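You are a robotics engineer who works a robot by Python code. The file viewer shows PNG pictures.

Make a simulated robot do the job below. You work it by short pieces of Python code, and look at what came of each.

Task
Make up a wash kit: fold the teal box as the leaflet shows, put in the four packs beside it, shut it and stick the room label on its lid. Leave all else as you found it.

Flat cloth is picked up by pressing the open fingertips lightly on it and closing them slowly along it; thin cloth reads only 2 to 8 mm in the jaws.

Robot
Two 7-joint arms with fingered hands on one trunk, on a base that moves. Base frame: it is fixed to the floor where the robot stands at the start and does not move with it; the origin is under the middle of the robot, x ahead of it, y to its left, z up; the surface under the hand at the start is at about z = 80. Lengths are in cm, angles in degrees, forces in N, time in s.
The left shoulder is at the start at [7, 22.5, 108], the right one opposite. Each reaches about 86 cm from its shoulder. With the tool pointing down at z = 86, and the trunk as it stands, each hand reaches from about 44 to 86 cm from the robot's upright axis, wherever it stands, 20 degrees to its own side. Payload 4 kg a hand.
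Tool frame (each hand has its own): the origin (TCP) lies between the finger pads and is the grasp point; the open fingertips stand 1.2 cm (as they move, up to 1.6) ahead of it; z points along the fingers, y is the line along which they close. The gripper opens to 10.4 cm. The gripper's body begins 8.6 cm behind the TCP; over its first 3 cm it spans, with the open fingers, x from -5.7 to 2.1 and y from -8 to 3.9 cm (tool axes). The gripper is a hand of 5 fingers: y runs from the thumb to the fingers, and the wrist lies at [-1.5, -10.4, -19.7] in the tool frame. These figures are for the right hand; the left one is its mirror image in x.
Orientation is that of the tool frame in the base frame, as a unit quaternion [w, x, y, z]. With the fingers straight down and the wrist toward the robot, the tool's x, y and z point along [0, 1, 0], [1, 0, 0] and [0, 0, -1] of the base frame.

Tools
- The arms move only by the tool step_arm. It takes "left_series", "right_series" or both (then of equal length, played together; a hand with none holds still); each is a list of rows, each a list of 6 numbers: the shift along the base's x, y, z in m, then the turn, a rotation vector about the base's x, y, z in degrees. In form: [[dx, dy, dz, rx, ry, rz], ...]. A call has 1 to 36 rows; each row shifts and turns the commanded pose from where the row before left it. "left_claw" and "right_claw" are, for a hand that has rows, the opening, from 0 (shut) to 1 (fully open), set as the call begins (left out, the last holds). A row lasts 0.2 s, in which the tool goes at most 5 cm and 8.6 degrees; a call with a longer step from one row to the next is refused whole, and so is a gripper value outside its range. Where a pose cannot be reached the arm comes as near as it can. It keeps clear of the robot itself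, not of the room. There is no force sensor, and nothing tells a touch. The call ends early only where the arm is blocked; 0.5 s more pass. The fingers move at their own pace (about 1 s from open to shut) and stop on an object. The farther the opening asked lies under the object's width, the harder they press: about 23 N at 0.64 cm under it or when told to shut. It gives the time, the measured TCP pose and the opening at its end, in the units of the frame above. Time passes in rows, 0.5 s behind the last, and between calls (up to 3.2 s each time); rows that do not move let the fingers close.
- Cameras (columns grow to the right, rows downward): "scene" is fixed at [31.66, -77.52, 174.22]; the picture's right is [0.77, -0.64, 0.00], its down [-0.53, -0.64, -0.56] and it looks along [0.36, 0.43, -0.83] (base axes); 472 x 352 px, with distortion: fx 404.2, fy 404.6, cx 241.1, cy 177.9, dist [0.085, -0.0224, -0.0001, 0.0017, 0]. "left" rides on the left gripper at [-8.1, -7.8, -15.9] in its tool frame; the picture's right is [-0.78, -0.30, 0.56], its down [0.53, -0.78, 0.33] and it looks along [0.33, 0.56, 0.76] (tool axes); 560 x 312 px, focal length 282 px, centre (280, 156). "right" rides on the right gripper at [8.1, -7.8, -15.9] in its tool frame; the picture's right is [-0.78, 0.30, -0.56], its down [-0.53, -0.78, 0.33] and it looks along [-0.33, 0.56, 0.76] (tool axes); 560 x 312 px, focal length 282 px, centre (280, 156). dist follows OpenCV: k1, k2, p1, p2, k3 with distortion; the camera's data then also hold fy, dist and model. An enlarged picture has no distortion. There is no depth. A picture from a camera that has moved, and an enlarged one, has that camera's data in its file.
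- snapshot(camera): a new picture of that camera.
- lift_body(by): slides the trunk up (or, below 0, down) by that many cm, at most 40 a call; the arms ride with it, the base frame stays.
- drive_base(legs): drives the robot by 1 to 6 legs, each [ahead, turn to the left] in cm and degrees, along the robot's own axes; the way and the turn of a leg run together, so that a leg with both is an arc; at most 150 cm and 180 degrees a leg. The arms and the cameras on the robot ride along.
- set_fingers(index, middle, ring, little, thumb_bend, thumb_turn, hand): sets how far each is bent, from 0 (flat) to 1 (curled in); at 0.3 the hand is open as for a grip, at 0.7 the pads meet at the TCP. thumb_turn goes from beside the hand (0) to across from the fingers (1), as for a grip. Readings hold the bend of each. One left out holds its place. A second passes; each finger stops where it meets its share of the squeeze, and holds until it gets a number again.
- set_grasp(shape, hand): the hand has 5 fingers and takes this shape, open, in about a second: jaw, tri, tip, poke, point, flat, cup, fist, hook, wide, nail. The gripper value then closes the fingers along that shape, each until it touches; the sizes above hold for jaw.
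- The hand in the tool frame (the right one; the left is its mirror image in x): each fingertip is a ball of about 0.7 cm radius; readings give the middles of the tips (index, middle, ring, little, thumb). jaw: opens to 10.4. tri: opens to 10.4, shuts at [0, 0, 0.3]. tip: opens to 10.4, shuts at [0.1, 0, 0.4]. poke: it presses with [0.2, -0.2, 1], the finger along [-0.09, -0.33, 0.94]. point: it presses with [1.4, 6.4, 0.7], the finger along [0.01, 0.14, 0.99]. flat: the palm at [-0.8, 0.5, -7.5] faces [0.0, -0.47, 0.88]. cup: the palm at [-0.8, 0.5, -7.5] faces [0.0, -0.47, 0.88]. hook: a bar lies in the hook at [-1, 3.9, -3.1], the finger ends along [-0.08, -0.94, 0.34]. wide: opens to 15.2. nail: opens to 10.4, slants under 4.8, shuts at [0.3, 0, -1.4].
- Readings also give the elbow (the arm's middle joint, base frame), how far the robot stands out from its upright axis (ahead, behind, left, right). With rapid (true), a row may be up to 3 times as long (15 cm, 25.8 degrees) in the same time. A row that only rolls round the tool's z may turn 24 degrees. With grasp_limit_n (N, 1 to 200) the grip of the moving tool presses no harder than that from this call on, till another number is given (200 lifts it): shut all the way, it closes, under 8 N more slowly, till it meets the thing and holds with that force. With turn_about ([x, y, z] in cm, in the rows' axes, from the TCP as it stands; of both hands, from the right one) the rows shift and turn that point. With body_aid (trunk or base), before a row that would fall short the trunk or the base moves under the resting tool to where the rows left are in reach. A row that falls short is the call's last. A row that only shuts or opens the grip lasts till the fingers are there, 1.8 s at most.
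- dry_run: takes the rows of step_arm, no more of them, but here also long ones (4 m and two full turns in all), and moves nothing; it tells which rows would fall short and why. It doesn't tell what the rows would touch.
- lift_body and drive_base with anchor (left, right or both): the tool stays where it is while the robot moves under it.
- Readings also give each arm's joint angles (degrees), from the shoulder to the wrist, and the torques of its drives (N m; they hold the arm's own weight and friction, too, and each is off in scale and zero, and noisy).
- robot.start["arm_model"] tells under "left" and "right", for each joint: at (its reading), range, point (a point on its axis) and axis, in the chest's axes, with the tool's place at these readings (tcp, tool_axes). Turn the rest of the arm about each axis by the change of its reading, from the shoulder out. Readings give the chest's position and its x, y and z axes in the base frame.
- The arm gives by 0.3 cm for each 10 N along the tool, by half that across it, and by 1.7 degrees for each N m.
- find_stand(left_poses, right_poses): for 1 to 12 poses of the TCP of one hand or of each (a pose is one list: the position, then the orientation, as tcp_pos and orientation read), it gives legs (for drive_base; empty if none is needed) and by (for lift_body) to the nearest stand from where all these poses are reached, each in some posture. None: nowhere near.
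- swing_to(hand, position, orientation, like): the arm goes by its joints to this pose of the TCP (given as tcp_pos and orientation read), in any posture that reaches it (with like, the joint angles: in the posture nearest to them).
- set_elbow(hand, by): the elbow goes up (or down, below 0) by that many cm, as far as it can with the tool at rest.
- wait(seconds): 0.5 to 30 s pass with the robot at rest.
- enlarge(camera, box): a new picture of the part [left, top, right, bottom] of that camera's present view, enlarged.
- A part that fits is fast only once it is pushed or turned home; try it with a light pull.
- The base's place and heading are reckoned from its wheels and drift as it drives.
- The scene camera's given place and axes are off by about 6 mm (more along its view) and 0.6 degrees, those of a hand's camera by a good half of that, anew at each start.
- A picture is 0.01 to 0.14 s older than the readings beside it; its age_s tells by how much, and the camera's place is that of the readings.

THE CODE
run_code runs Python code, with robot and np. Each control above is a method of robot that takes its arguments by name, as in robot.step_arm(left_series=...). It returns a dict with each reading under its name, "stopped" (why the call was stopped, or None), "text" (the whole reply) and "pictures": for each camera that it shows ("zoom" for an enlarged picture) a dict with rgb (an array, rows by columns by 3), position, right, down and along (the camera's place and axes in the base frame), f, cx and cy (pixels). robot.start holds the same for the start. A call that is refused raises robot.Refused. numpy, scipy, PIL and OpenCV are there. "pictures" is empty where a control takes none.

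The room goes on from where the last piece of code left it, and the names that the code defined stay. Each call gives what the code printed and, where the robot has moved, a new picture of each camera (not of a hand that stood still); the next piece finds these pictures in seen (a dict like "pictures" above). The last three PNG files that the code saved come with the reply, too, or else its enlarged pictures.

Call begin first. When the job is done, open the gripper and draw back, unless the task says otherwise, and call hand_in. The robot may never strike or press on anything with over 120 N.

Request:
begin()

```text
The code runs in /workdir/runs/start0.
time_s: 0.0
left_tcp_pos: [57.41, -5.48, 107.12]
left_orientation: [-0.001, 0.707, 0.707, 0.0]
left_grip_width: 10.37
left_shape: jaw
left_bend: [0.3, 0.3, 0.3, 0.3, 0.3, 0.97]
left_fingertips: [[-0.67, 5.92, 0.38], [1.1, 5.92, 0.35], [2.81, 6.03, -0.02], [4.31, 5.75, -1.88], [-0.06, -5.93, 0.19]]
left_joint angles: [108.6, 7.2, -81.0, 80.3, -109.1, 93.1, -108.9]
left_joint torques: [16.82, -0.63, 4.8, -1.84, -0.43, -0.32, 0.2]
left_elbow: [38.16, 25.08, 118.61]
right_tcp_pos: [37.99, -42.7, 99.63]
right_orientation: [0.001, 0.707, 0.707, 0.0]
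right_grip_width: 10.34
right_shape: jaw
right_bend: [0.3, 0.3, 0.3, 0.3, 0.3, 0.97]
right_fingertips: [[0.62, 5.85, 0.3], [-1.13, 5.9, 0.33], [-2.82, 5.9, 0.03], [-4.32, 5.64, -1.93], [0.01, -5.92, 0.22]]
right_joint angles: [33.2, 129.2, -32.7, 127.4, 109.1, -40.5, 17.9]
right_joint torques: [2.21, 10.43, 5.26, -3.36, -0.16, 0.99, 0.04]
right_elbow: [-2.59, -48.6, 125.74]
trunk travel left (down, up): [-57.5, 36.5]
robot x, y, heading: [0.07, -0.08, -0.1]
stands out: [65.1, 27.0, 31.3, 56.1]
chest position: [0.01, 0.03, 107.89]
chest axes: [[1.0, 0.0, -0.0001], [0.0, 1.0, 0.0002], [0.0001, -0.0002, 1.0]]
at 0 s; pictures: scene, right, left
```

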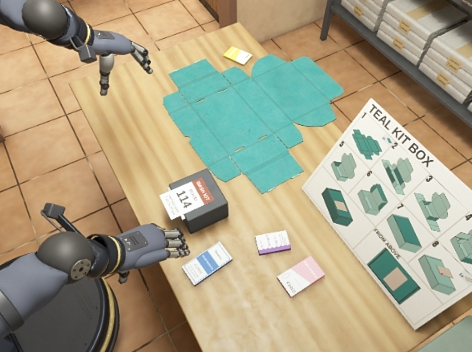

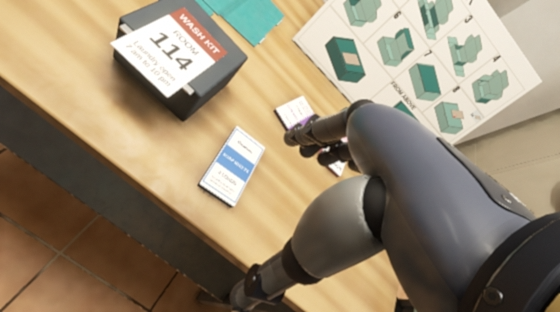

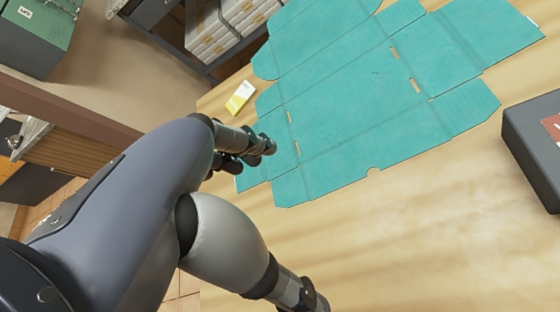

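```python
from PIL import Image
import time
print(robot.start.keys())
r=robot.enlarge(camera='scene',box=[300,90,472,335])
print(r['text'])
z=r['pictures']['zoom']; print(z['rgb'].shape)
Image.fromarray(z['rgb']).save('a.png')
r=robot.enlarge(camera='scene',box=[150,40,350,200])
z=r['pictures']['zoom']; print(z['rgb'].shape)
Image.fromarray(z['rgb']).save('b.png')
print(robot.start['arm_model'])
```

```text
dict_keys(['stopped', 'text', 'time_s', 'left_tcp_pos', 'left_orientation', 'left_grip_width', 'left_shape', 'left_bend', 'left_fingertips', 'left_joint angles', 'left_joint torques', 'left_elbow', 'right_tcp_pos', 'right_orientation', 'right_grip_width', 'right_shape', 'right_bend', 'right_fingertips', 'right_joint angles', 'right_joint torques', 'right_elbow', 'trunk travel left (down, up)', 'robot x, y, heading', 'stands out', 'chest position', 'chest axes', 'pictures', 'arm_model'])
1.45 times; it has an f, cx and cy of its own
(351, 472, 3)
(351, 472, 3)
{'left': {'at': [108.62, 7.25, -81.03, 80.3, -109.1, 93.12, -108.89], 'range': [[-66.0, 170.0], [-23.0, 147.0], [-147.0, 147.0], [2.0, 144.0], [-164.0, 164.0], [-115.0, 115.0], [-172.0, 172.0]], 'point': [[6.98, 15.52, 0.0], [6.98, 22.52, 0.0], [16.29, 23.77, 3.14], [38.14, 24.72, 10.84], [42.21, 15.93, 13.76], [46.97, -3.98, 18.79], [50.28, -3.98, 14.39]], 'axis': [[0.0, -1.0, 0.0002], [-0.3194, 0.0002, 0.9476], [-0.94, -0.1262, -0.3169], [0.3342, -0.1548, -0.9297], [-0.2257, 0.9446, -0.2383], [0.7554, 0.3242, 0.5694], [-0.6019, 0.0, 0.7985]], 'slides': [False, False, False, False, False, False, False], 'tcp': [57.42, -5.48, -0.94], 'tool_axes': [[-0.0003, 1.0, -0.0003], [1.0, 0.0003, 0.0002], [0.0002, -0.0003, -1.0]]}, 'right': {'at': [33.17, 129.22, -32.73, 127.43, 109.11, -40.54, 17.87], 'range': [[-66.0, 170.0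], [-23.0, 147.0], [-147.0, 147.0], [2.0, 144.0], [-164.0, 164.0], [-115.0, 115.0], [-172.0, 172.0]], 'point': [[6.98, -15.48, 0.01], [6.98, -22.48, 0.01], [3.56, -30.15, 5.25], [-2.57, -48.73, 17.7], [7.45, -48.39, 16.35], [27.51, -44.19, 11.41], [30.82, -44.19, 7.01]], 'axis': [[0.0, -1.0, 0.0002], [-0.8369, -0.0001, -0.5473], [-0.3461, -0.7746, 0.5294], [0.0958, 0.5321, 0.8413], [0.9514, 0.1994, -0.2345], [0.245, -0.9517, 0.1849], [0.602, -0.0001, -0.7985]], 'slides': [False, False, False, False, False, False, False], 'tcp': [37.96, -42.69, -8.32], 'tool_axes': [[-0.0001, 1.0, -0.0002], [1.0, 0.0001, 0.0002], [0.0002, -0.0002, -1.0]]}}
at 0 s; pictures: a.png, b.png
```

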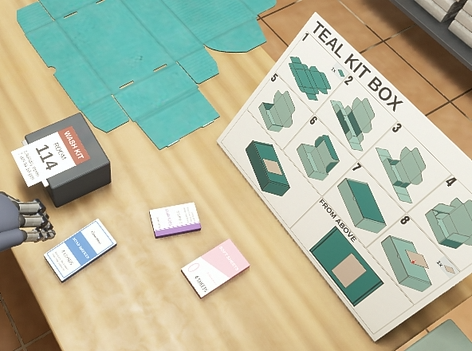

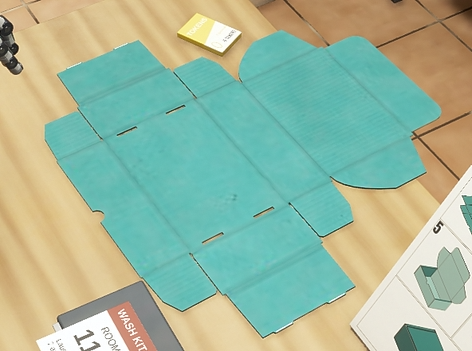

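```python
def zoom(cam,box,name,scale=2):
    r=robot.enlarge(camera=cam,box=box)
    z=r['pictures']['zoom']
    im=Image.fromarray(z['rgb'])
    if scale!=1: im=im.resize((im.width*scale,im.height*scale),Image.LANCZOS)
    im.save(name)
    return z
z=zoom('scene',[335,110,425,200],'a.png')
z=zoom('scene',[390,165,472,250],'b.png')
z=zoom('scene',[310,150,410,250],'c.png')
print({k:v for k,v in z.items() if k!='rgb'})
print({k:v for k,v in robot.start['pictures']['scene'].items() if k!='rgb'})
```

```text
{'position': array([ 31.66, -77.52, 174.22]), 'right': array([ 0.7665, -0.6422,  0.    ]), 'down': array([-0.5331, -0.6362, -0.5577]), 'along': array([ 0.3582,  0.4275, -0.83  ]), 'f': 1426.4, 'cx': -178.3, 'cy': 98.0, 'age_s': 0.051}
{'position': array([ 31.66, -77.52, 174.22]), 'right': array([ 0.7665, -0.6422,  0.    ]), 'down': array([-0.5331, -0.6362, -0.5577]), 'along': array([ 0.3582,  0.4275, -0.83  ]), 'f': 404.2, 'cx': 241.1, 'cy': 177.9, 'fy': 404.6, 'dist': array([ 0.085 , -0.0224, -0.0001,  0.0017,  0.    ]), 'model': 'radial', 'age_s': 0.051}
at 0 s; pictures: a.png, b.png, c.png
```

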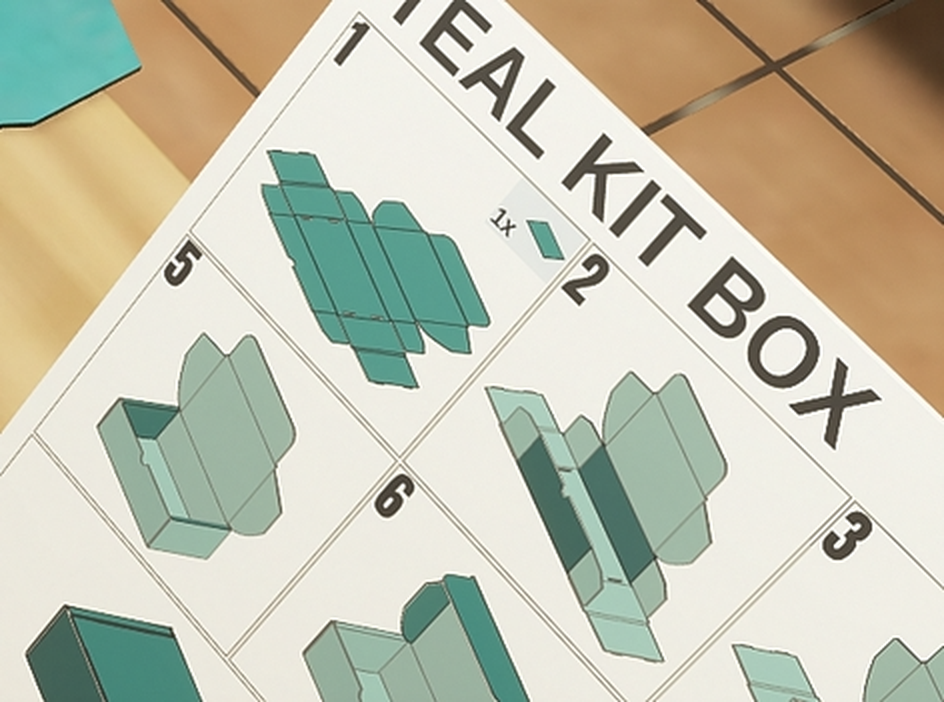

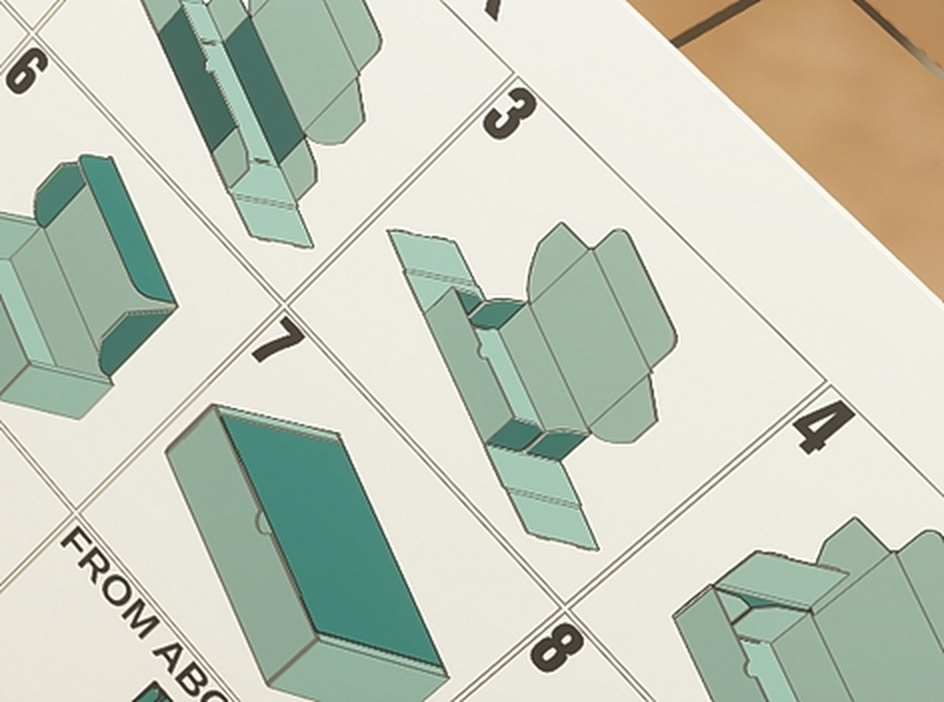

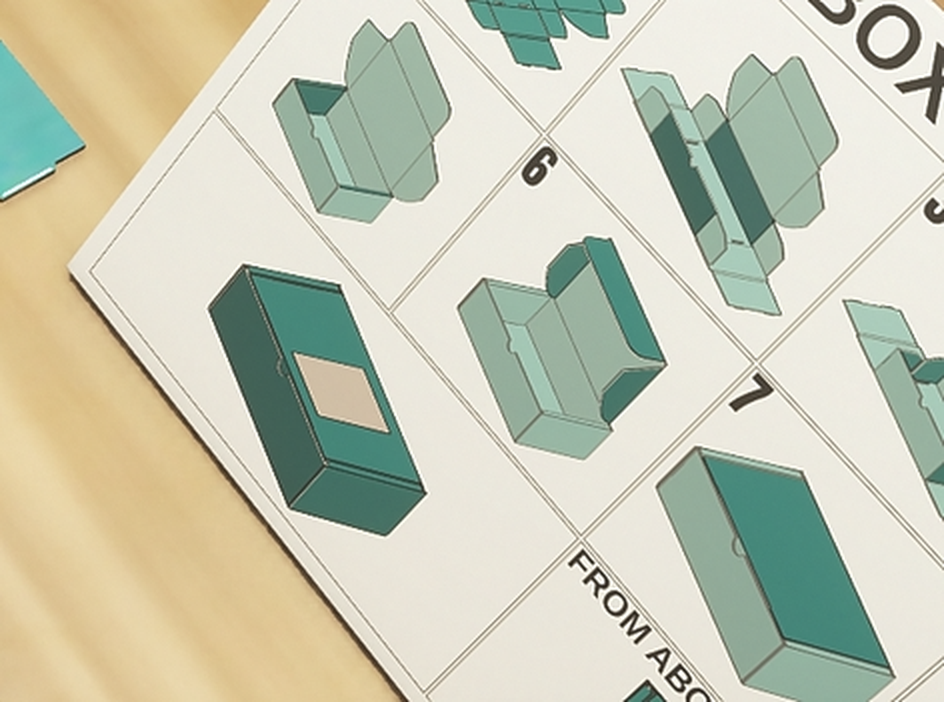

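```python
import cv2
def P(cam,pts):
    pts=np.atleast_2d(np.array(pts,float))
    d=pts-cam['position']
    x=d@cam['right'];y=d@cam['down'];zz=d@cam['along']
    x=x/zz;y=y/zz
    if 'dist' in cam:
        k1,k2,p1,p2,k3=cam['dist']; r2=x*x+y*y; rad=1+k1*r2+k2*r2*r2+k3*r2**3
        x,y=x*rad+2*p1*x*y+p2*(r2+2*x*x), y*rad+p1*(r2+2*y*y)+2*p2*x*y
    return np.stack([cam['f']*x+cam['cx'],cam.get('fy',cam['f'])*y+cam['cy']],-1)
def ray(cam,u,v):
    if 'dist' in cam:
        K=np.array([[cam['f'],0,cam['cx']],[0,cam.get('fy',cam['f']),cam['cy']],[0,0,1]])
        x,y=cv2.undistortPoints(np.array([[[u,v]]],float),K,np.array(cam['dist']))[0,0]
    else:
        x=(u-cam['cx'])/cam['f'];y=(v-cam['cy'])/cam['f']
    d=x*cam['right']+y*cam['down']+cam['along']
    return d/np.linalg.norm(d)
def onz(cam,u,v,z=80):
    d=ray(cam,u,v); p=cam['position']
    return p+d*(z-p[2])/d[2]
def tiles(cam,box,step=80):
    out=[]
    l,t,r_,b=box
    h=int(step*0.74) if cam=='scene' else int(step*0.55)
    nx=int(np.ceil((r_-l)/(step*0.92))); ny=int(np.ceil((b-t)/(h*0.92)))
    for i in range(nx):
        for j in range(ny):
            x0=l+(r_-l-step)*i/max(nx-1,1); y0=t+(b-t-h)*j/max(ny-1,1)
            out.append(robot.enlarge(camera=cam,box=[int(x0),int(y0),int(x0)+step,int(y0)+h])['pictures']['zoom'])
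    return out
def render(cams,pts):
    H,W,_=pts.shape
    out=np.zeros((H,W,3),np.uint8); best=np.full((H,W),-1.)
    for c in cams:
        uv=P(c,pts.reshape(-1,3)).reshape(H,W,2).astype(np.float32)
        h,w,_=c['rgb'].shape
        m=np.minimum(np.minimum(uv[...,0],w-1-uv[...,0]),np.minimum(uv[...,1],h-1-uv[...,1]))
        front=((pts-c['position'])@c['along'])>0
        im=cv2.remap(np.ascontiguousarray(c['rgb']),uv[...,0],uv[...,1],cv2.INTER_CUBIC)
        k=(m>best)&(m>=0)&front
        out[k]=im[k];best[k]=m[k]
    return out
def ortho(cams,x0,x1,y0,y1,z=80,s=12,grid=5,name=None):
    # picture: up = +x, left=+y
    xs=np.arange(x1,x0,-1/s);ys=np.arange(y1,y0,-1/s)
    X,Y=np.meshgrid(xs,ys,indexing='ij')
    out=render(cams,np.stack([X,Y,np.full_like(X,z)],-1))
    if grid:
        for x in range(int(np.ceil(x0/grid)*grid),int(x1)+1,grid):
            v=int(round((x1-x)*s)); cv2.putText(out,str(x),(2,v+4),0,0.4,(255,0,0),1)
            for y in range(int(np.ceil(y0/grid)*grid),int(y1)+1,grid):
                u=int(round((y1-y)*s)); cv2.drawMarker(out,(u,v),(255,0,0),0,5,1)
        for y in range(int(np.ceil(y0/grid)*grid),int(y1)+1,grid):
            u=int(round((y1-y)*s)); cv2.putText(out,str(y),(u-8,12),0,0.4,(255,0,0),1)
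    if name: Image.fromarray(out).save(name)
    return out
t0=time.time()
T0=tiles('scene',[60,10,472,352],step=110)
print(len(T0),time.time()-t0)
ortho(T0,30,115,-70,35,s=11,name='a.png')
# leaflet
sc=robot.start['pictures']['scene']
cs=[(371,98),(302,187),(416,329)]
C=[onz(sc,302,187),onz(sc,416,329)]
print(C)
d=ray(sc,371,98); 
ax=(C[1]-C[0])/np.linalg.norm(C[1]-C[0])
tt=((C[0]-sc['position'])@ax)/(d@ax); top=sc['position']+tt*d; print(top)
L=np.linalg.norm(C[1]-C[0]); Hh=np.linalg.norm(top-C[0]); up=(top-C[0])/Hh
us=np.arange(0,L,1/32);vs=np.arange(Hh,0,-1/32)
V,U=np.meshgrid(vs,us,indexing='ij')
T1=tiles('scene',[300,90,472,335],step=70)
Image.fromarray(render(T1,C[0]+U[...,None]*ax+V[...,None]*up)).save('b.png')
```

```text
25 10.425746440887451
[array([ 83.26061857, -42.09969936,  80.        ]), array([ 76.08090421, -84.34299207,  80.        ])]
[ 98.2912305  -44.65431794 106.08318464]
at 0 s; pictures: a.png, b.png
```

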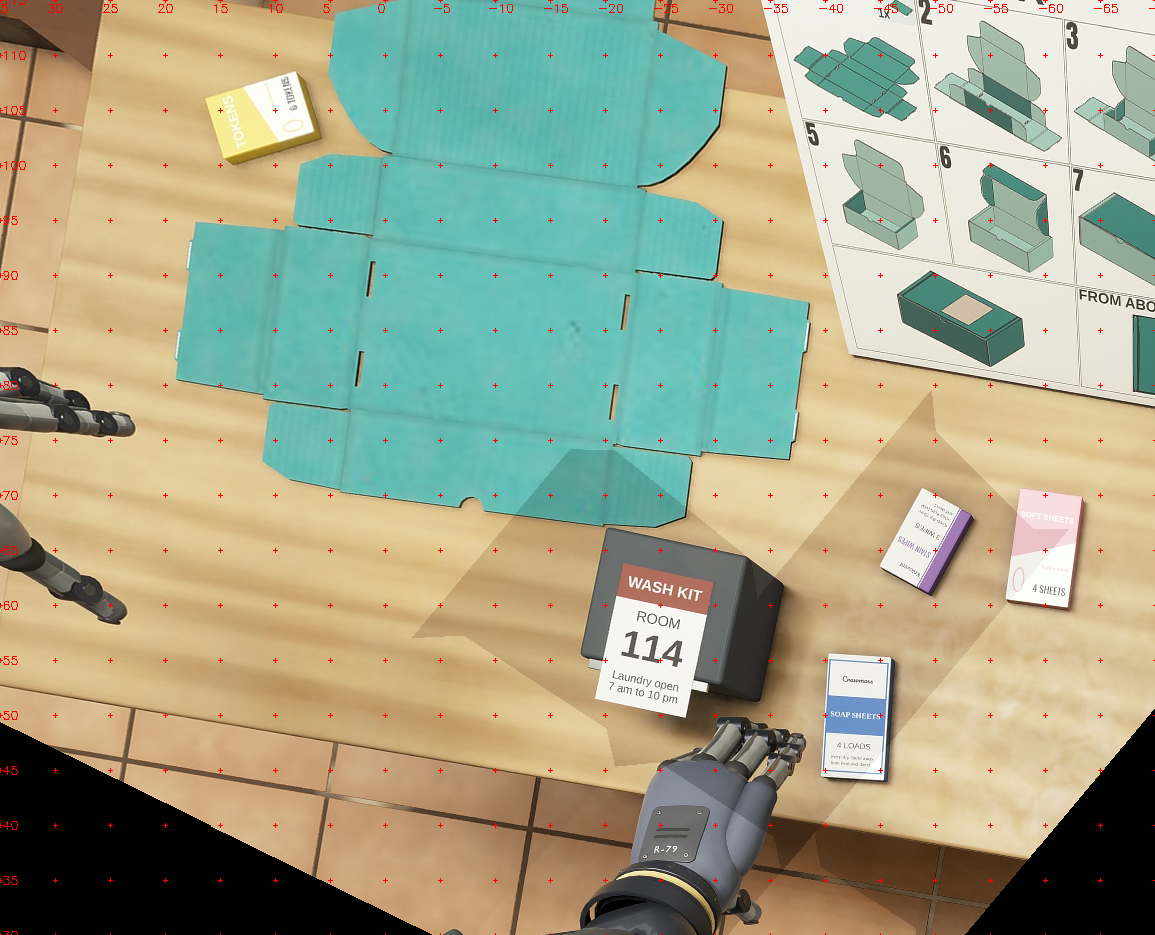

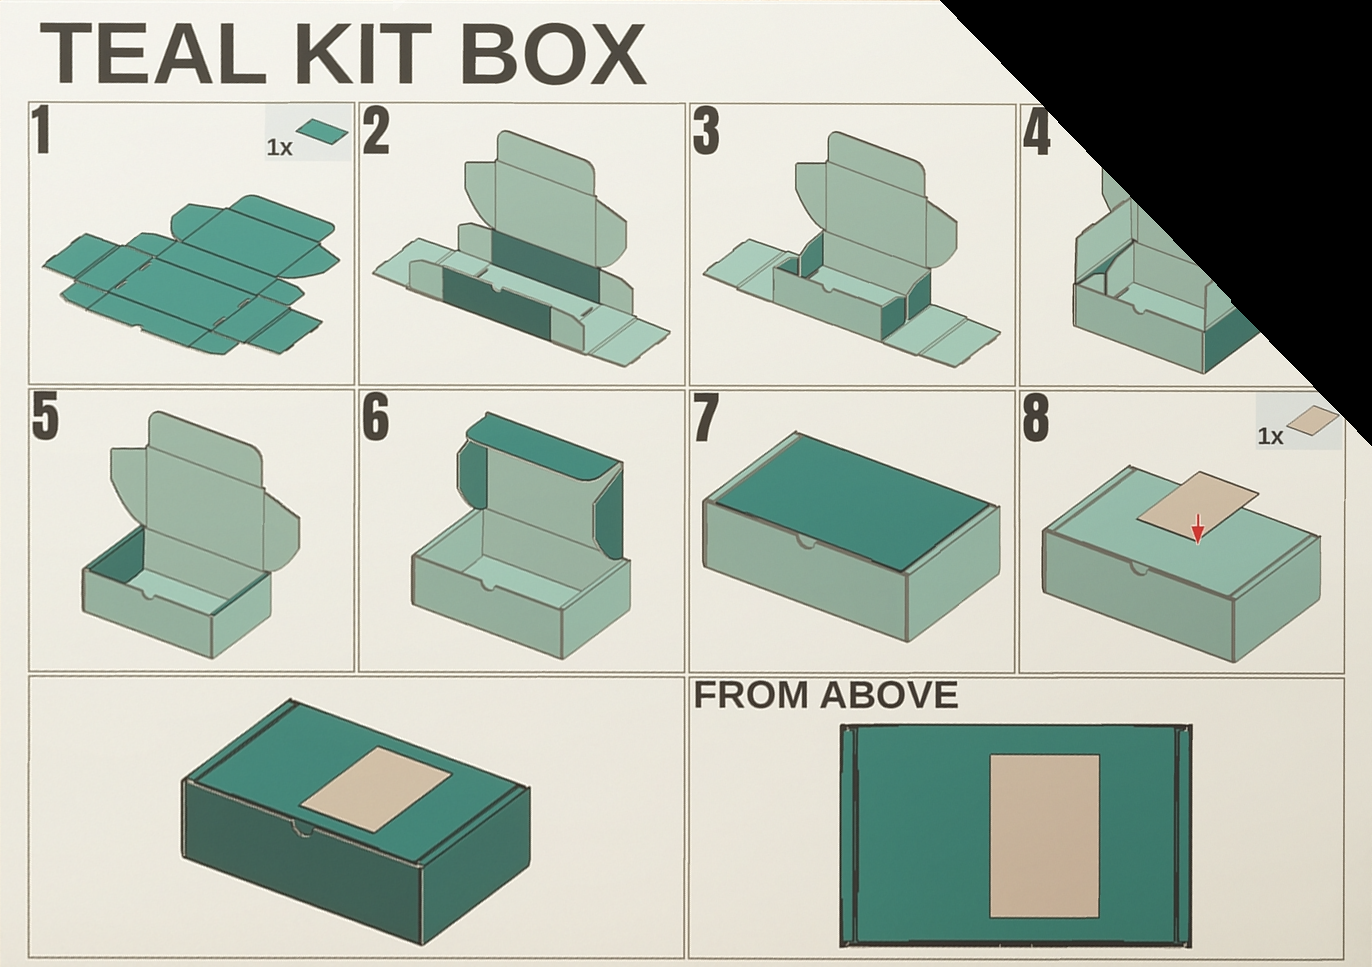

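```python
from scipy.spatial.transform import Rotation as Rot, Slerp
np.set_printoptions(precision=2,suppress=True,linewidth=160)
def q2R(q): return Rot.from_quat([q[1],q[2],q[3],q[0]]).as_matrix()
def R2q(R):
    q=Rot.from_matrix(R).as_quat(); return [float(q[3]),float(q[0]),float(q[1]),float(q[2])]
S=dict(robot.start)
def upd(r):
    for k,v in r.items():
        if k not in('pictures','text'): S[k]=v
    if r.get('stopped'): print('STOPPED:',r['stopped'])
    return r
FK=[]
for b in [0,0.1,0.2,0.3,0.4,0.5,0.6,0.7,0.8,0.9,1.0]:
    r=upd(robot.set_fingers(hand='left',index=b,middle=b,ring=b,little=b,thumb_bend=0.0,thumb_turn=0.0))
    print(b,r['left_bend'],r['left_fingertips'])
    FK.append((r['left_bend'],r['left_fingertips']))
print(r['text'])
```

```text
0 [0.12, 0.07, 0.01, 0.18, 0.04, 0.71] [[-0.96, 8.37, -1.15], [1.17, 9.74, -1.3], [3.26, 9.76, -2.38], [4.86, 6.55, -2.49], [-4.27, -7.88, -1.35]]
0.1 [0.09, 0.1, 0.1, 0.08, 0.05, 0.41] [[-0.81, 8.45, -1.3], [0.99, 9.3, -0.72], [3.06, 8.6, -1.42], [4.99, 7.13, -3.03], [-8.11, -6.93, -3.93]]
0.2 [0.19, 0.2, 0.2, 0.19, 0.05, 0.08] [[-0.87, 7.26, -0.46], [1.12, 7.47, 0.0], [2.91, 7.38, -0.5], [4.63, 6.46, -2.51], [-10.56, -5.0, -8.06]]
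0.3 [0.31, 0.3, 0.3, 0.3, 0.04, 0.0] [[-0.61, 5.7, 0.3], [1.09, 5.95, 0.36], [2.89, 5.98, 0.08], [4.44, 5.61, -1.85], [-10.69, -4.51, -8.91]]
0.4 [0.3, 0.4, 0.4, 0.39, 0.04, 0.0] [[-0.64, 5.77, 0.29], [1.13, 4.6, 0.38], [2.75, 4.75, -0.08], [4.25, 4.73, -1.55], [-10.69, -4.51, -8.91]]
0.5 [0.44, 0.5, 0.5, 0.43, 0.04, 0.0] [[-0.7, 4.02, 0.52], [1.06, 3.32, 0.3], [2.76, 3.46, -0.02], [4.37, 4.15, -1.33], [-10.69, -4.51, -8.91]]
0.6 [0.6, 0.6, 0.6, 0.48, 0.04, 0.0] [[-0.56, 1.95, 0.41], [1.11, 2.02, 0.36], [2.66, 1.91, -0.06], [4.24, 3.67, -1.08], [-10.69, -4.51, -8.91]]
0.7 [0.69, 0.7, 0.7, 0.55, 0.04, 0.0] [[-0.63, 0.71, 0.4], [1.11, 0.71, 0.31], [2.71, 0.68, 0.03], [4.21, 2.5, -0.95], [-10.69, -4.51, -8.91]]
0.8 [0.76, 0.79, 0.79, 0.61, 0.03, 0.0] [[-0.47, -0.61, -0.52], [0.97, -0.91, -1.44], [2.54, -1.11, -1.54], [4.07, 1.63, -0.86], [-10.69, -4.51, -8.91]]
0.9 [0.83, 0.89, 0.88, 0.67, 0.03, 0.0] [[-0.37, -1.56, -2.2], [0.94, -1.45, -3.63], [2.45, -1.81, -3.86], [4.17, 0.86, -0.94], [-10.69, -4.51, -8.91]]
1.0 [0.91, 0.99, 0.98, 0.71, 0.03, 0.0] [[-0.41, -1.72, -4.1], [0.9, -0.85, -5.61], [2.41, -1.37, -6.01], [3.99, 0.23, -1.08], [-10.69, -4.51, -8.91]]
time_s: 13.5
left_tcp_pos: [57.41, -5.48, 107.12]
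left_orientation: [-0.001, 0.707, 0.707, 0.0]
left_grip_width: 10.32
left_shape: fingers
left_bend: [0.91, 0.99, 0.98, 0.71, 0.03, 0.0]
left_fingertips: [[-0.41, -1.72, -4.1], [0.9, -0.85, -5.61], [2.41, -1.37, -6.01], [3.99, 0.23, -1.08], [-10.69, -4.51, -8.91]]
left_joint angles: [108.6, 7.2, -81.0, 80.3, -109.1, 93.1, -108.9]
left_joint torques: [16.97, -0.34, 4.59, -1.36, -0.34, -0.33, 0.21]
left_elbow: [38.16, 25.08, 118.61]
right_tcp_pos: [37.99, -42.7, 99.63]
right_orientation: [0.001, 0.707, 0.707, 0.0]
right_grip_width: 10.34
right_shape: jaw
right_bend: [0.3, 0.3, 0.3, 0.3, 0.3, 0.97]
right_fingertips: [[0.62, 5.85, 0.3], [-1.13, 5.9, 0.33], [-2.82, 5.9, 0.03], [-4.32, 5.64, -1.93], [0.01, -5.92, 0.22]]
right_joint angles: [33.2, 129.2, -32.7, 127.4, 109.1, -40.5, 17.9]
right_joint torques: [2.32, 10.49, 5.57, -3.4, -0.22, 0.93, 0.01]
right_elbow: [-2.59, -48.6, 125.74]
trunk travel left (down, up): [-57.5, 36.5]
robot x, y, heading: [0.07, -0.08, -0.1]
stands out: [61.8, 27.0, 31.3, 56.1]
chest position: [0.0, 0.03, 107.89]
chest axes: [[1.0, 0.0, -0.0001], [0.0, 1.0, 0.0002], [0.0001, -0.0002, 1.0]]
at 13 s; pictures: scene
```

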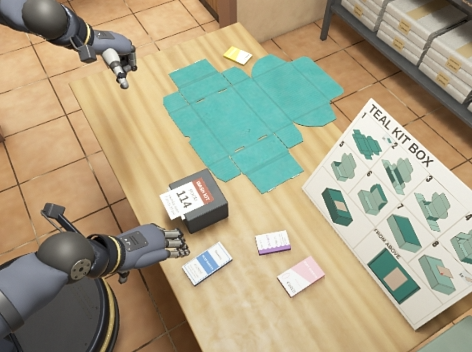

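```python
CMD={h:[np.array(S[h+'_tcp_pos'],float),q2R(S[h+'_orientation'])] for h in('left','right')}
def meas(h): return np.array(S[h+'_tcp_pos'],float),q2R(S[h+'_orientation'])
def sync(*hs):
    for h in hs or ('left','right'): CMD[h]=list(meas(h))
def Rz(a): return Rot.from_euler('z',a,degrees=True).as_matrix()
def Ry(a): return Rot.from_euler('y',a,degrees=True).as_matrix()
def Rx(a): return Rot.from_euler('x',a,degrees=True).as_matrix()
RD=np.array([[0,1,0],[1,0,0],[0,0,-1]],float).T
def angd(A,B): return np.degrees(np.linalg.norm(Rot.from_matrix(B@A.T).as_rotvec()))
def interp(a,b,n):
    rv=Rot.from_matrix(b[1]@a[1].T).as_rotvec()
    return [(a[0]+(b[0]-a[0])*i/n,Rot.from_rotvec(rv*i/n).as_matrix()@a[1]) for i in range(1,n+1)]
def plan(way,step,ang):
    hs=list(way); m=max(len(way[h]) for h in hs)
    cur={h:CMD[h] for h in hs}; out={h:[] for h in hs}
    for i in range(m):
        tg={}
        for h in hs:
            w=way[h][min(i,len(way[h])-1)]
            tg[h]=(np.array(w[0],float) if w[0] is not None else cur[h][0], w[1] if w[1] is not None else cur[h][1])
        n=max(1,max(int(np.ceil(max(np.linalg.norm(tg[h][0]-cur[h][0])/step,angd(cur[h][1],tg[h][1])/ang)-1e-6)) for h in hs))
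        for h in hs:
            out[h]+=interp(cur[h],tg[h],n); cur[h]=tg[h]
    return out
def torows(start,poses):
    rows=[];c=start
    for p in poses:
        rows.append([float(v) for v in list((p[0]-c[0])/100)+list(np.degrees(Rot.from_matrix(p[1]@c[1].T).as_rotvec()))]); c=p
    return rows
def _w(x):
    if x is None: return None
    return [x] if isinstance(x,tuple) else list(x)
LAST={}
def move(left=None,right=None,step=3,ang=6,quiet=False,**kw):
    way={h:_w(w) for h,w in(('left',left),('right',right)) if w is not None}
    pl=plan(way,step,ang); n=len(next(iter(pl.values())))
    for i in range(0,n,36):
        a={h+'_series':torows(CMD[h],pl[h][i:i+36]) for h in pl}
        r=upd(robot.step_arm(**a,**kw)); LAST['r']=r
        for h in pl: CMD[h]=list(pl[h][min(i+36,n)-1])
        if r.get('stopped'):
            print(r['text'][:600]); sync(*pl); return False
    if not quiet:
        for h in pl:
            p,R=meas(h); print(h,'at',p,'err',p-CMD[h][0],'ang %.1f'%angd(R,CMD[h][1]),'q',S[h+'_joint angles'])
    return True
def dry(left=None,right=None,step=5,ang=8):
    way={h:_w(w) for h,w in(('left',left),('right',right)) if w is not None}
    pl=plan(way,1e3,179)
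    r=robot.dry_run(**{h+'_series':torows(CMD[h],pl[h]) for h in pl})
    print(r['text']); return r
def tips(h):
    p,R=meas(h); return p+np.array(S[h+'_fingertips'])@R.T
def snap(c): return robot.snapshot(camera=c)['pictures'][c]
for sh in ['poke','point','flat','hook','nail','tip','tri','jaw']:
    r=upd(robot.set_grasp(hand='left',shape=sh)); r=upd(robot.wait(seconds=1))
    print(sh,r['left_bend'],r['left_fingertips'])
z=zoom('right',[0,60,400,312],'a.png')
z=zoom('scene',[0,200,200,352],'b.png')
```

```text
poke [0.71, 0.93, 0.95, 0.96, 1.0, 1.0] [[-0.16, 0.04, 0.35], [0.9, -0.32, -4.7], [2.5, -0.7, -5.45], [3.82, -0.75, -6.22], [-0.6, -0.3, -4.1]]
point [0.3, 1.0, 1.0, 1.0, 0.99, 0.87] [[-1.45, 6.08, -0.07], [0.97, -0.7, -5.82], [2.39, -1.04, -6.34], [3.74, -1.05, -6.67], [-1.81, 3.1, -2.62]]
flat [0.01, 0.0, 0.0, 0.0, 0.7, 0.0] [[-1.24, 9.62, -2.46], [1.06, 10.57, -1.92], [3.16, 9.68, -2.39], [5.44, 7.47, -3.63], [-4.04, 5.66, -4.71]]
hook [0.59, 0.52, 0.58, 0.67, 0.77, 0.13] [[-0.78, 3.34, -1.68], [0.99, 3.71, -1.01], [2.79, 3.04, -1.65], [4.66, 2.21, -3.0], [-4.9, 4.87, -4.15]]
nail [0.3, 0.93, 0.95, 0.96, 0.3, 0.97] [[0.03, 5.81, 0.19], [0.89, -0.39, -4.71], [2.46, -0.67, -5.49], [3.58, -0.82, -6.23], [0.07, -5.93, 0.22]]
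tip [0.3, 0.93, 0.95, 0.96, 0.3, 0.97] [[0.03, 5.81, 0.19], [0.89, -0.39, -4.71], [2.46, -0.67, -5.49], [3.58, -0.82, -6.23], [0.07, -5.93, 0.22]]
tri [0.31, 0.3, 0.95, 0.96, 0.3, 0.97] [[-0.83, 5.91, 0.32], [0.94, 5.9, 0.37], [2.46, -0.67, -5.49], [3.58, -0.82, -6.23], [0.07, -5.93, 0.22]]
jaw [0.31, 0.3, 0.3, 0.3, 0.3, 0.97] [[-0.59, 5.85, 0.33], [1.12, 5.94, 0.35], [2.86, 6.02, -0.01], [4.2, 5.66, -1.87], [0.07, -5.93, 0.22]]
at 30 s; pictures: scene, a.png, b.png
```

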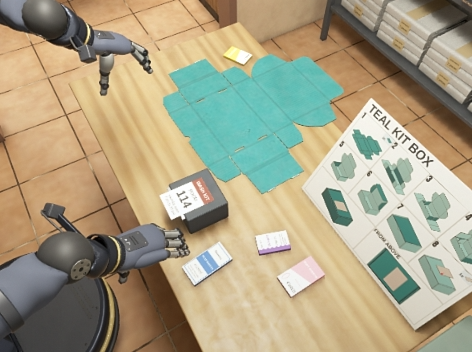

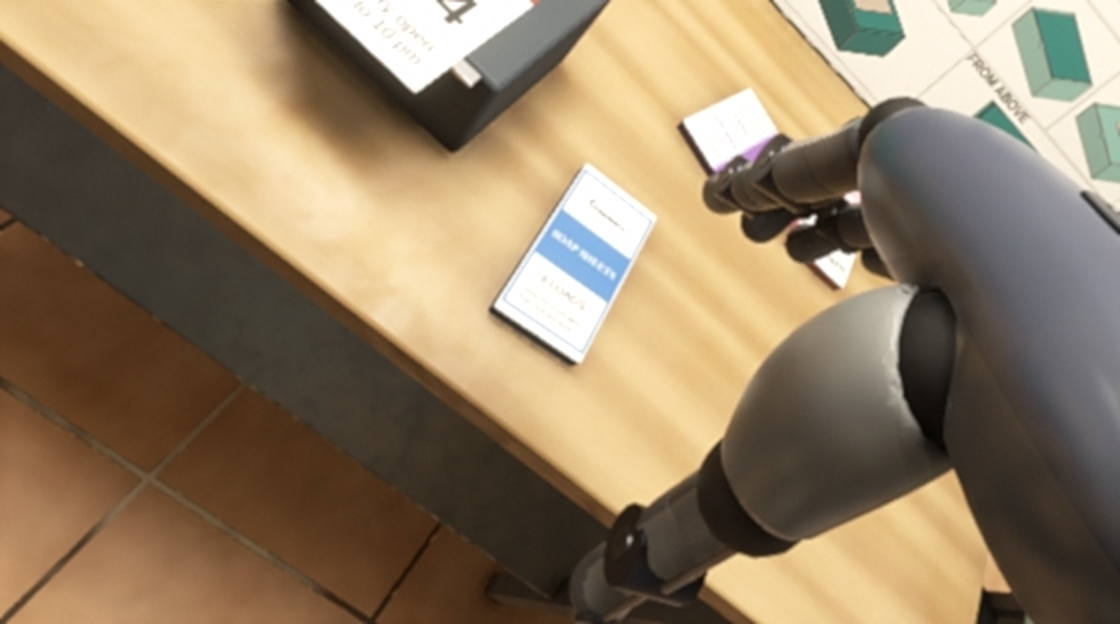

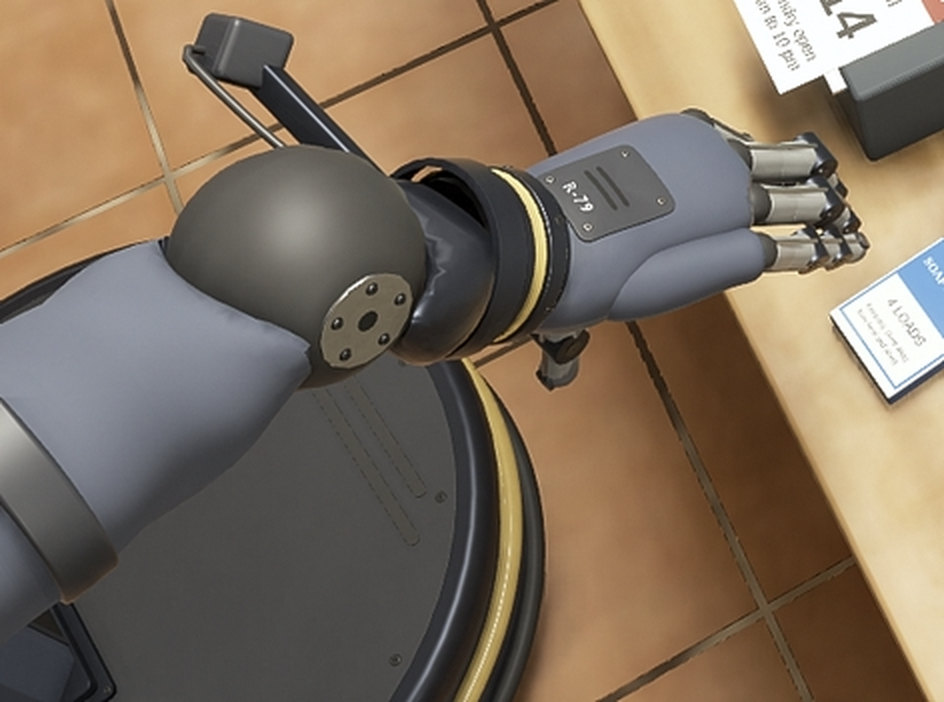

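```python
from scipy.optimize import least_squares
AM=robot.start['arm_model']
def rod(a,t):
    K=np.array([[0,-a[2],a[1]],[a[2],0,-a[0]],[-a[1],a[0],0]])
    return np.eye(3)+np.sin(t)*K+(1-np.cos(t))*K@K
_A={h:(np.array(AM[h]['at']),np.array(AM[h]['point']),np.array([np.array(a)/np.linalg.norm(a) for a in AM[h]['axis']]),np.array(AM[h]['tcp']),np.array(AM[h]['tool_axes']).T,np.array(AM[h]['range'])) for h in AM}
def chest(): return np.array(S['chest position']),np.array(S['chest axes']).T
def fk(h,q,ch=None,full=False):
    at,pt,ax,tcp,TR,rg=_A[h]
    c,CR=ch or chest()
    R=CR.copy();t=c.copy();J=[];AX=[]
    for i in range(7):
        J.append(R@pt[i]+t);AX.append(R@ax[i])
        Ri=rod(ax[i],np.radians(q[i]-at[i]))
        t=t+R@(pt[i]-Ri@pt[i]);R=R@Ri
    if full: return R@tcp+t,R@TR,np.array(J),np.array(AX)
    return R@tcp+t,R@TR
def ik(h,p,R,q0=None,ch=None,w=0.002):
    rg=_A[h][5]; q0=np.clip(np.array(S[h+'_joint angles'] if q0 is None else q0,float),rg[:,0]+2.1,rg[:,1]-2.1)
    mid=rg.mean(1);hw=(rg[:,1]-rg[:,0])/2
    def f(q):
        a,B=fk(h,q,ch); return np.r_[a-p,20*Rot.from_matrix(B@R.T).as_rotvec(),w*(q-q0)*0.3,0.15*((q-mid)/hw)**3]
    s=least_squares(f,q0,bounds=(rg[:,0]+2,rg[:,1]-2),max_nfev=60)
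    a,B=fk(h,s.x,ch)
    return s.x,np.linalg.norm(a-p),angd(B,R)
print(fk('left',S['left_joint angles']))
r=upd(robot.lift_body(by=8))
r=upd(robot.drive_base(legs=[[0,-8],[12,0]]))
print(r['text']); sync()
```

```text
(array([ 57.39,  -5.51, 106.94]), array([[ 0.,  1., -0.],
       [ 1., -0., -0.],
       [-0., -0., -1.]]))
time_s: 34.1
left_tcp_pos: [67.67, -15.36, 115.13]
left_orientation: [0.0, 0.756, 0.654, 0.0]
left_grip_width: 10.15
left_shape: jaw
left_bend: [0.31, 0.3, 0.3, 0.3, 0.3, 0.97]
left_fingertips: [[-0.59, 5.85, 0.33], [1.12, 5.94, 0.35], [2.86, 6.02, -0.01], [4.2, 5.66, -1.87], [0.07, -5.93, 0.22]]
left_joint angles: [108.5, 7.3, -80.9, 80.4, -109.2, 93.2, -108.8]
left_joint torques: [16.45, -0.3, 4.55, -1.51, -0.38, -0.29, 0.23]
left_elbow: [53.14, 17.08, 126.62]
right_tcp_pos: [43.27, -49.44, 107.63]
right_orientation: [-0.001, 0.756, 0.654, 0.0]
right_grip_width: 10.36
right_shape: jaw
right_bend: [0.3, 0.3, 0.3, 0.3, 0.3, 0.97]
right_fingertips: [[0.62, 5.85, 0.3], [-1.13, 5.9, 0.33], [-2.82, 5.9, 0.03], [-4.32, 5.64, -1.93], [0.01, -5.92, 0.22]]
right_joint angles: [33.3, 129.2, -32.8, 127.5, 109.0, -40.6, 17.9]
right_joint torques: [2.4, 10.8, 5.22, -3.66, -0.2, 1.0, -0.01]
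right_elbow: [2.26, -50.05, 133.74]
trunk travel left (down, up): [-65.5, 28.5]
robot x, y, heading: [11.69, -1.81, -8.2]
stands out: [64.9, 27.0, 31.3, 56.1]
chest position: [11.72, -1.72, 115.97]
chest axes: [[0.9898, -0.1423, 0.0007], [0.1423, 0.9898, 0.0003], [-0.0008, -0.0002, 1.0]]
at 34 s; pictures: scene, right, left
```

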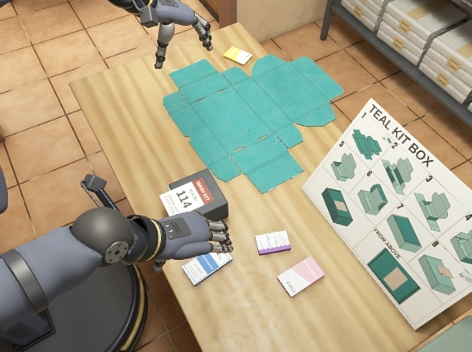

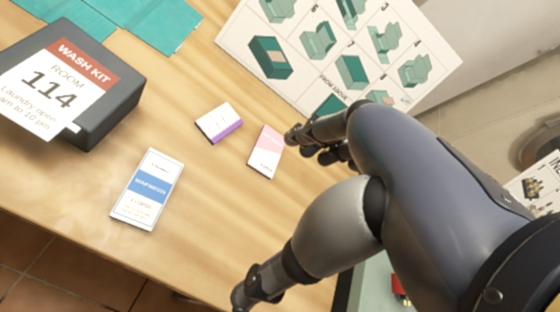

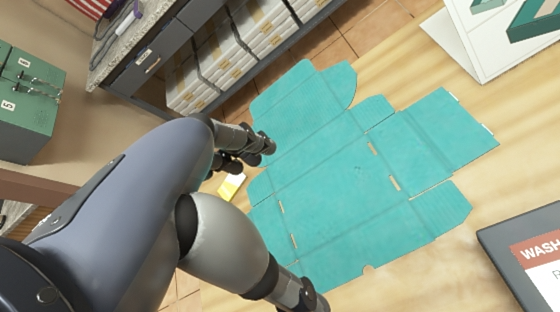

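```python
G=Rz(-8)
def meas(h): return G.T@np.array(S[h+'_tcp_pos'],float),G.T@q2R(S[h+'_orientation'])
def chest(): return G.T@np.array(S['chest position']),G.T@np.array(S['chest axes']).T
def torows(start,poses):
    rows=[];c=start
    for p in poses:
        rows.append([float(v) for v in list(G@(p[0]-c[0])/100)+list(G@np.degrees(Rot.from_matrix(p[1]@c[1].T).as_rotvec()))]); c=p
    return rows
def cw(c):
    c=dict(c)
    for k in('position','right','down','along'): c[k]=G.T@np.array(c[k])
    return c
sync(); print(CMD, chest())
def allik(h,p,R,n=12,ch=None):
    rg=_A[h][5]; out=[]; rs=np.random.RandomState(0)
    for i in range(n):
        q,e,a=ik(h,np.array(p,float),R,rs.uniform(rg[:,0],rg[:,1]),ch,w=0)
        if e<0.3 and a<1 and not any(np.abs(q-o).max()<8 for o in out): out.append(q)
    for q in out: print(np.round(q),'elbow',fk(h,q,ch,True)[2][3],'margin %.0f'%np.minimum(q-rg[:,0],rg[:,1]-q).min())
    return out
t0=time.time()
for p,R in[((72,12,85),RD),((72,12,85),Rz(-45)@RD),((72,12,85),Rz(-90)@RD),((65,5,83),RD@Rx(-30))]:
    print(p,R[:,2]);allik('left',p,R)
print(time.time()-t0)
```

```text
{'left': [array([ 69.15,  -5.79, 115.13]), array([[ 0.,  1.,  0.],
       [ 1., -0.,  0.],
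       [ 0.,  0., -1.]])], 'right': [array([ 49.73, -42.94, 107.63]), array([[ 0.,  1., -0.],
       [ 1., -0.,  0.],
       [ 0., -0., -1.]])]} (array([ 11.85,  -0.07, 115.97]), array([[ 1.,  0., -0.],
       [-0.,  1., -0.],
       [ 0.,  0.,  1.]]))
(72, 12, 85) [ 0.  0. -1.]
[  84.   35. -102.   98. -135.   63. -102.] elbow [ 46.9   39.7  112.69] margin 29
[ 65.  35. -76.  98.  37. -74.  65.] elbow [ 44.7   39.59 104.46] margin 41
[ 31.   6. -22.  98.   4. -90.  23.] elbow [37.6  25.32 88.87] margin 25
[ 37.  17. -34.  98.  14. -89.  35.] elbow [39.48 30.94 91.55] margin 26
[  72.   36.  -86.   98. -140.   70. -110.] elbow [ 45.65  40.01 107.73] margin 24
[ 52.  30. -58.  98.  29. -81.  54.] elbow [42.69 37.41 98.59] margin 34
(72, 12, 85) [ 0.  0. -1.]
[  90.   39. -110.   90.  -96.   33. -170.] elbow [ 45.69  41.78 115.24] margin 2
[ 110.   26. -145.   89.  -55.   11.  170.] elbow [ 47.84  35.64 124.99] margin 2
[ 60.  38. -66.  90.  66. -57.   1.] elbow [ 42.79  41.41 103.25] margin 54
[ 34.   9. -13.  90.  34. -89. -25.] elbow [39.02 26.89 90.12] margin 26
[ 40.  22. -29.  90.  47. -79. -14.] elbow [40.05 33.7  93.2 ] margin 36
[ 53.  35. -55.  90.  62. -63.  -2.] elbow [ 42.02  40.09 100.27] margin 52
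(72, 12, 85) [ 0.  0. -1.]
[ 75.  32. -84.  66. -67.  64. 115.] elbow [ 47.06  38.22 108.85] margin 51
[ 65.  30. -65.  66.  98. -73. -63.] elbow [ 46.15  37.18 104.46] margin 42
(65, 5, 83) [ 0.5   0.   -0.87]
[  6.   7. -37. 115. -33. -62.  42.] elbow [24.01 25.12 83.42] margin 29
[ 25.  23. -59. 115. -26. -75.  66.] elbow [32.91 33.86 88.3 ] margin 29
[ 14.  16. -47. 115. -30. -69.  54.] elbow [28.22 29.99 85.17] margin 29
7.449622869491577
at 34 s; pictures: none, as the robot has not moved
```

```python
def swing(h,p,R,like=None):
    kw=dict(hand=h,position=[float(v) for v in G@np.array(p,float)],orientation=R2q(G@R))
    if like is not None: kw['like']=[float(v) for v in like]
    r=upd(robot.swing_to(**kw)); sync(h)
    print(h,'swing',meas(h)[0],S[h+'_joint angles'],'ang %.1f'%angd(meas(h)[1],R))
    return r
QN=[65,35,-76,98,37,-74,65]
RL=Rz(-30)@RD; RR=Rz(30)@RD
q,e,a=ik('left',np.array([66,14,110.]),RL,QN);print(q,e,a)
swing('left',[66,14,110],RL,q)
q,e,a=ik('right',np.array([62,-26,110.]),RR,QN);print(q,e,a)
swing('right',[62,-26,110],RR,q)
```

```text
[ 98.56  48.03 -76.   107.26  82.82 -75.78  31.41] 0.00012281212184519358 0.0005952233304426838
left swing [ 66.11  13.99 110.03] [96.4, 47.7, -73.1, 107.5, 81.8, -77.4, 31.5] ang 0.3
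[ 93.45  67.28 -68.35 112.9   90.52 -76.79  17.07] 0.00017526834134110655 0.0005080942920647487
right swing [ 61.98 -26.05 109.98] [84.4, 66.6, -59.6, 113.7, 87.6, -78.6, 17.0] ang 0.2
at 41 s; pictures: scene, right, left
```

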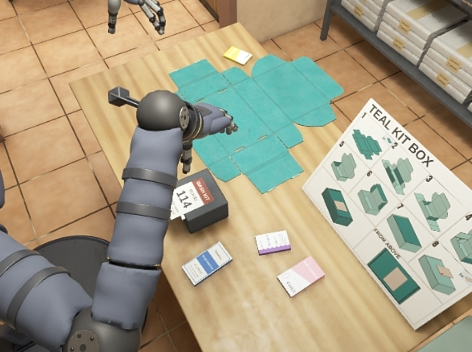

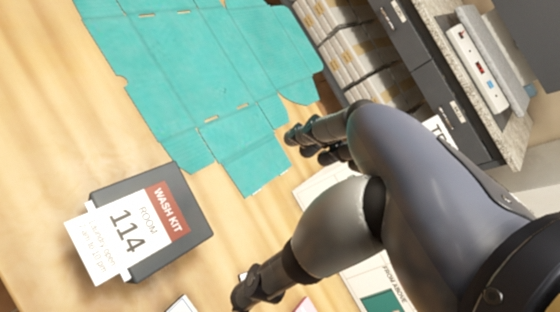

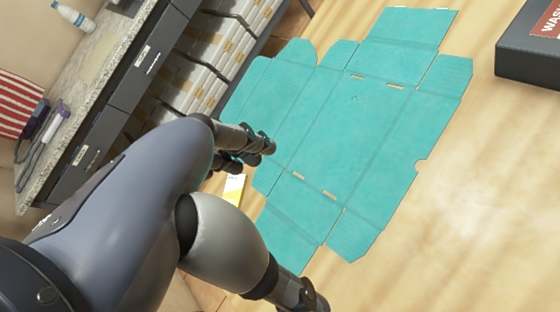

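```python
VIEWS=[]
def grab(h):
    ts=[cw(robot.enlarge(camera=h,box=b)['pictures']['zoom']) for b in([0,0,300,167],[260,0,560,167],[0,145,300,312],[260,145,560,312])]
    VIEWS.append((h,meas(h),ts)); return ts
grab('left');grab('right')
seqs=[(((70,14,105),Rz(0)@RD),((70,-16,105),Rz(0)@RD)),
      (((70,16,100),Rz(-50)@RD),((70,-16,102),Rz(50)@RD)),
      (((66,18,102),Ry(20)@Rz(-10)@RD),((68,-18,104),Ry(20)@Rz(10)@RD)),
      (((66,14,95),Ry(-20)@Rz(-10)@RD),((68,-14,100),Ry(-20)@Rz(10)@RD)),
      ]
for l,r_ in seqs:
    move(left=l,right=r_,step=4,ang=8); robot.wait(seconds=0.5)
    grab('left');grab('right')
ims=[ortho(v[2],60,115,-32,36,z=80.1,s=5,grid=10) for v in VIEWS]
Image.fromarray(np.vstack([np.hstack(ims[0::2]),np.hstack(ims[1::2])])).save('a.png')
```

```text
left at [ 70.2   14.2  104.87] err [ 0.2   0.2  -0.13] ang 0.5 q [92.9, 40.7, -79.1, 105.4, 61.9, -85.6, 63.2]
right at [ 70.13 -15.86 105.37] err [0.13 0.14 0.37] ang 0.5 q [86.8, 41.1, -70.1, 105.5, 59.4, -89.6, 58.6]
left at [69.84 16.14 99.93] err [-0.16  0.14 -0.07] ang 0.4 q [82.2, 49.0, -74.0, 96.9, 87.9, -63.5, -3.1]
right at [ 70.04 -15.82 102.06] err [0.04 0.18 0.06] ang 0.3 q [78.2, 45.8, -64.5, 95.6, 85.2, -70.5, -3.4]
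left at [ 65.99  18.   101.88] err [-0.01 -0.   -0.12] ang 0.4 q [90.6, 45.3, -77.4, 98.5, 82.5, -87.9, 43.7]
right at [ 68.   -17.83 104.2 ] err [0.   0.17 0.2 ] ang 0.1 q [87.3, 40.1, -68.6, 91.6, 79.5, -94.3, 39.8]
left at [65.98 14.   94.84] err [-0.02 -0.   -0.16] ang 0.3 q [76.5, 51.3, -87.8, 127.7, 22.9, -72.2, 75.4]
right at [ 68.02 -14.01  99.93] err [ 0.02 -0.01 -0.07] ang 0.2 q [75.2, 48.8, -75.4, 124.6, 31.2, -75.6, 65.8]
at 51 s; pictures: scene, right, left, a.png
```

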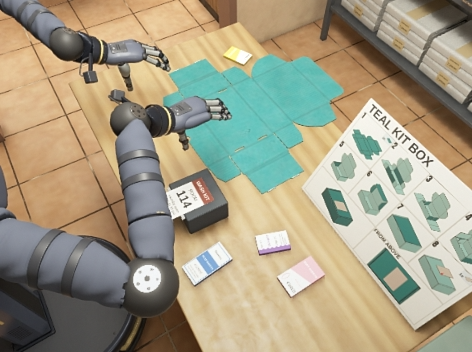

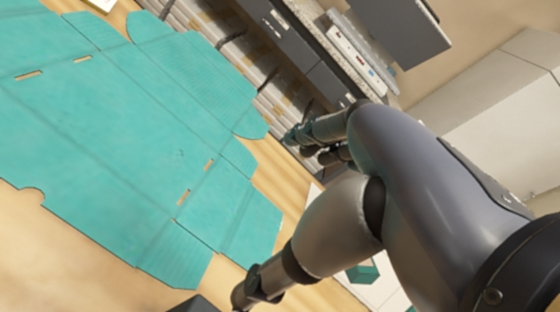

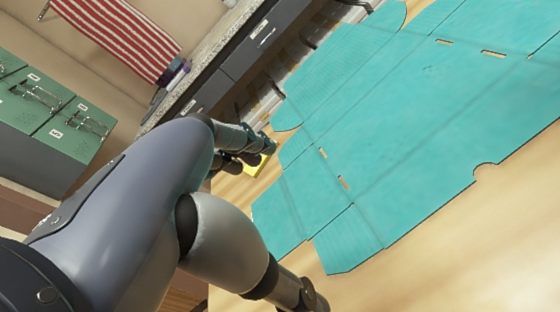

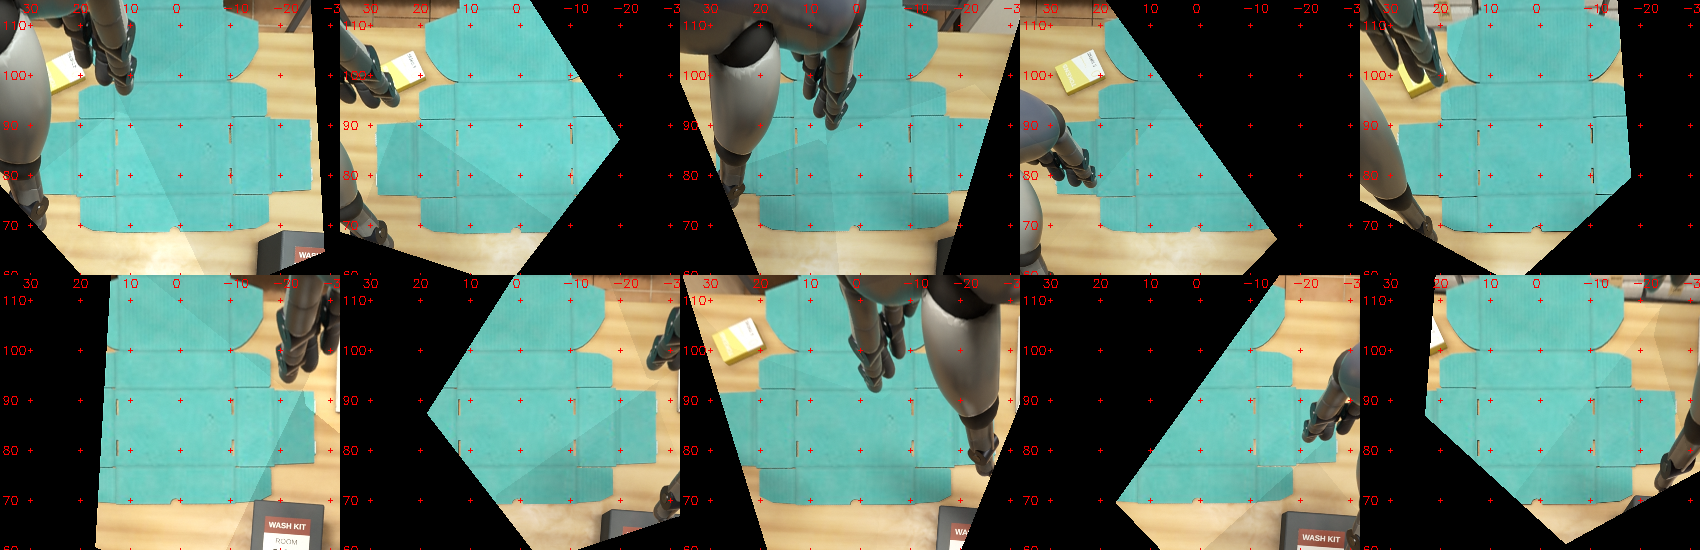

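```python
T0w=[cw(c) for c in T0]
s=16;X0,X1,Y0,Y1=62,124,-32,36
ref=ortho(T0w,X0,X1,Y0,Y1,z=80.1,s=s,grid=0)
ortho(T0w,X0,X1,Y0,Y1,z=80.1,s=s,grid=2,name='a.png')
def teal(im):
    f=im.astype(np.float32)+5; return cv2.GaussianBlur((f[...,1]+f[...,2]-2*f[...,0])/(f.sum(-1)),(0,0),1.0)
```

```text
at 51 s; pictures: a.png
```

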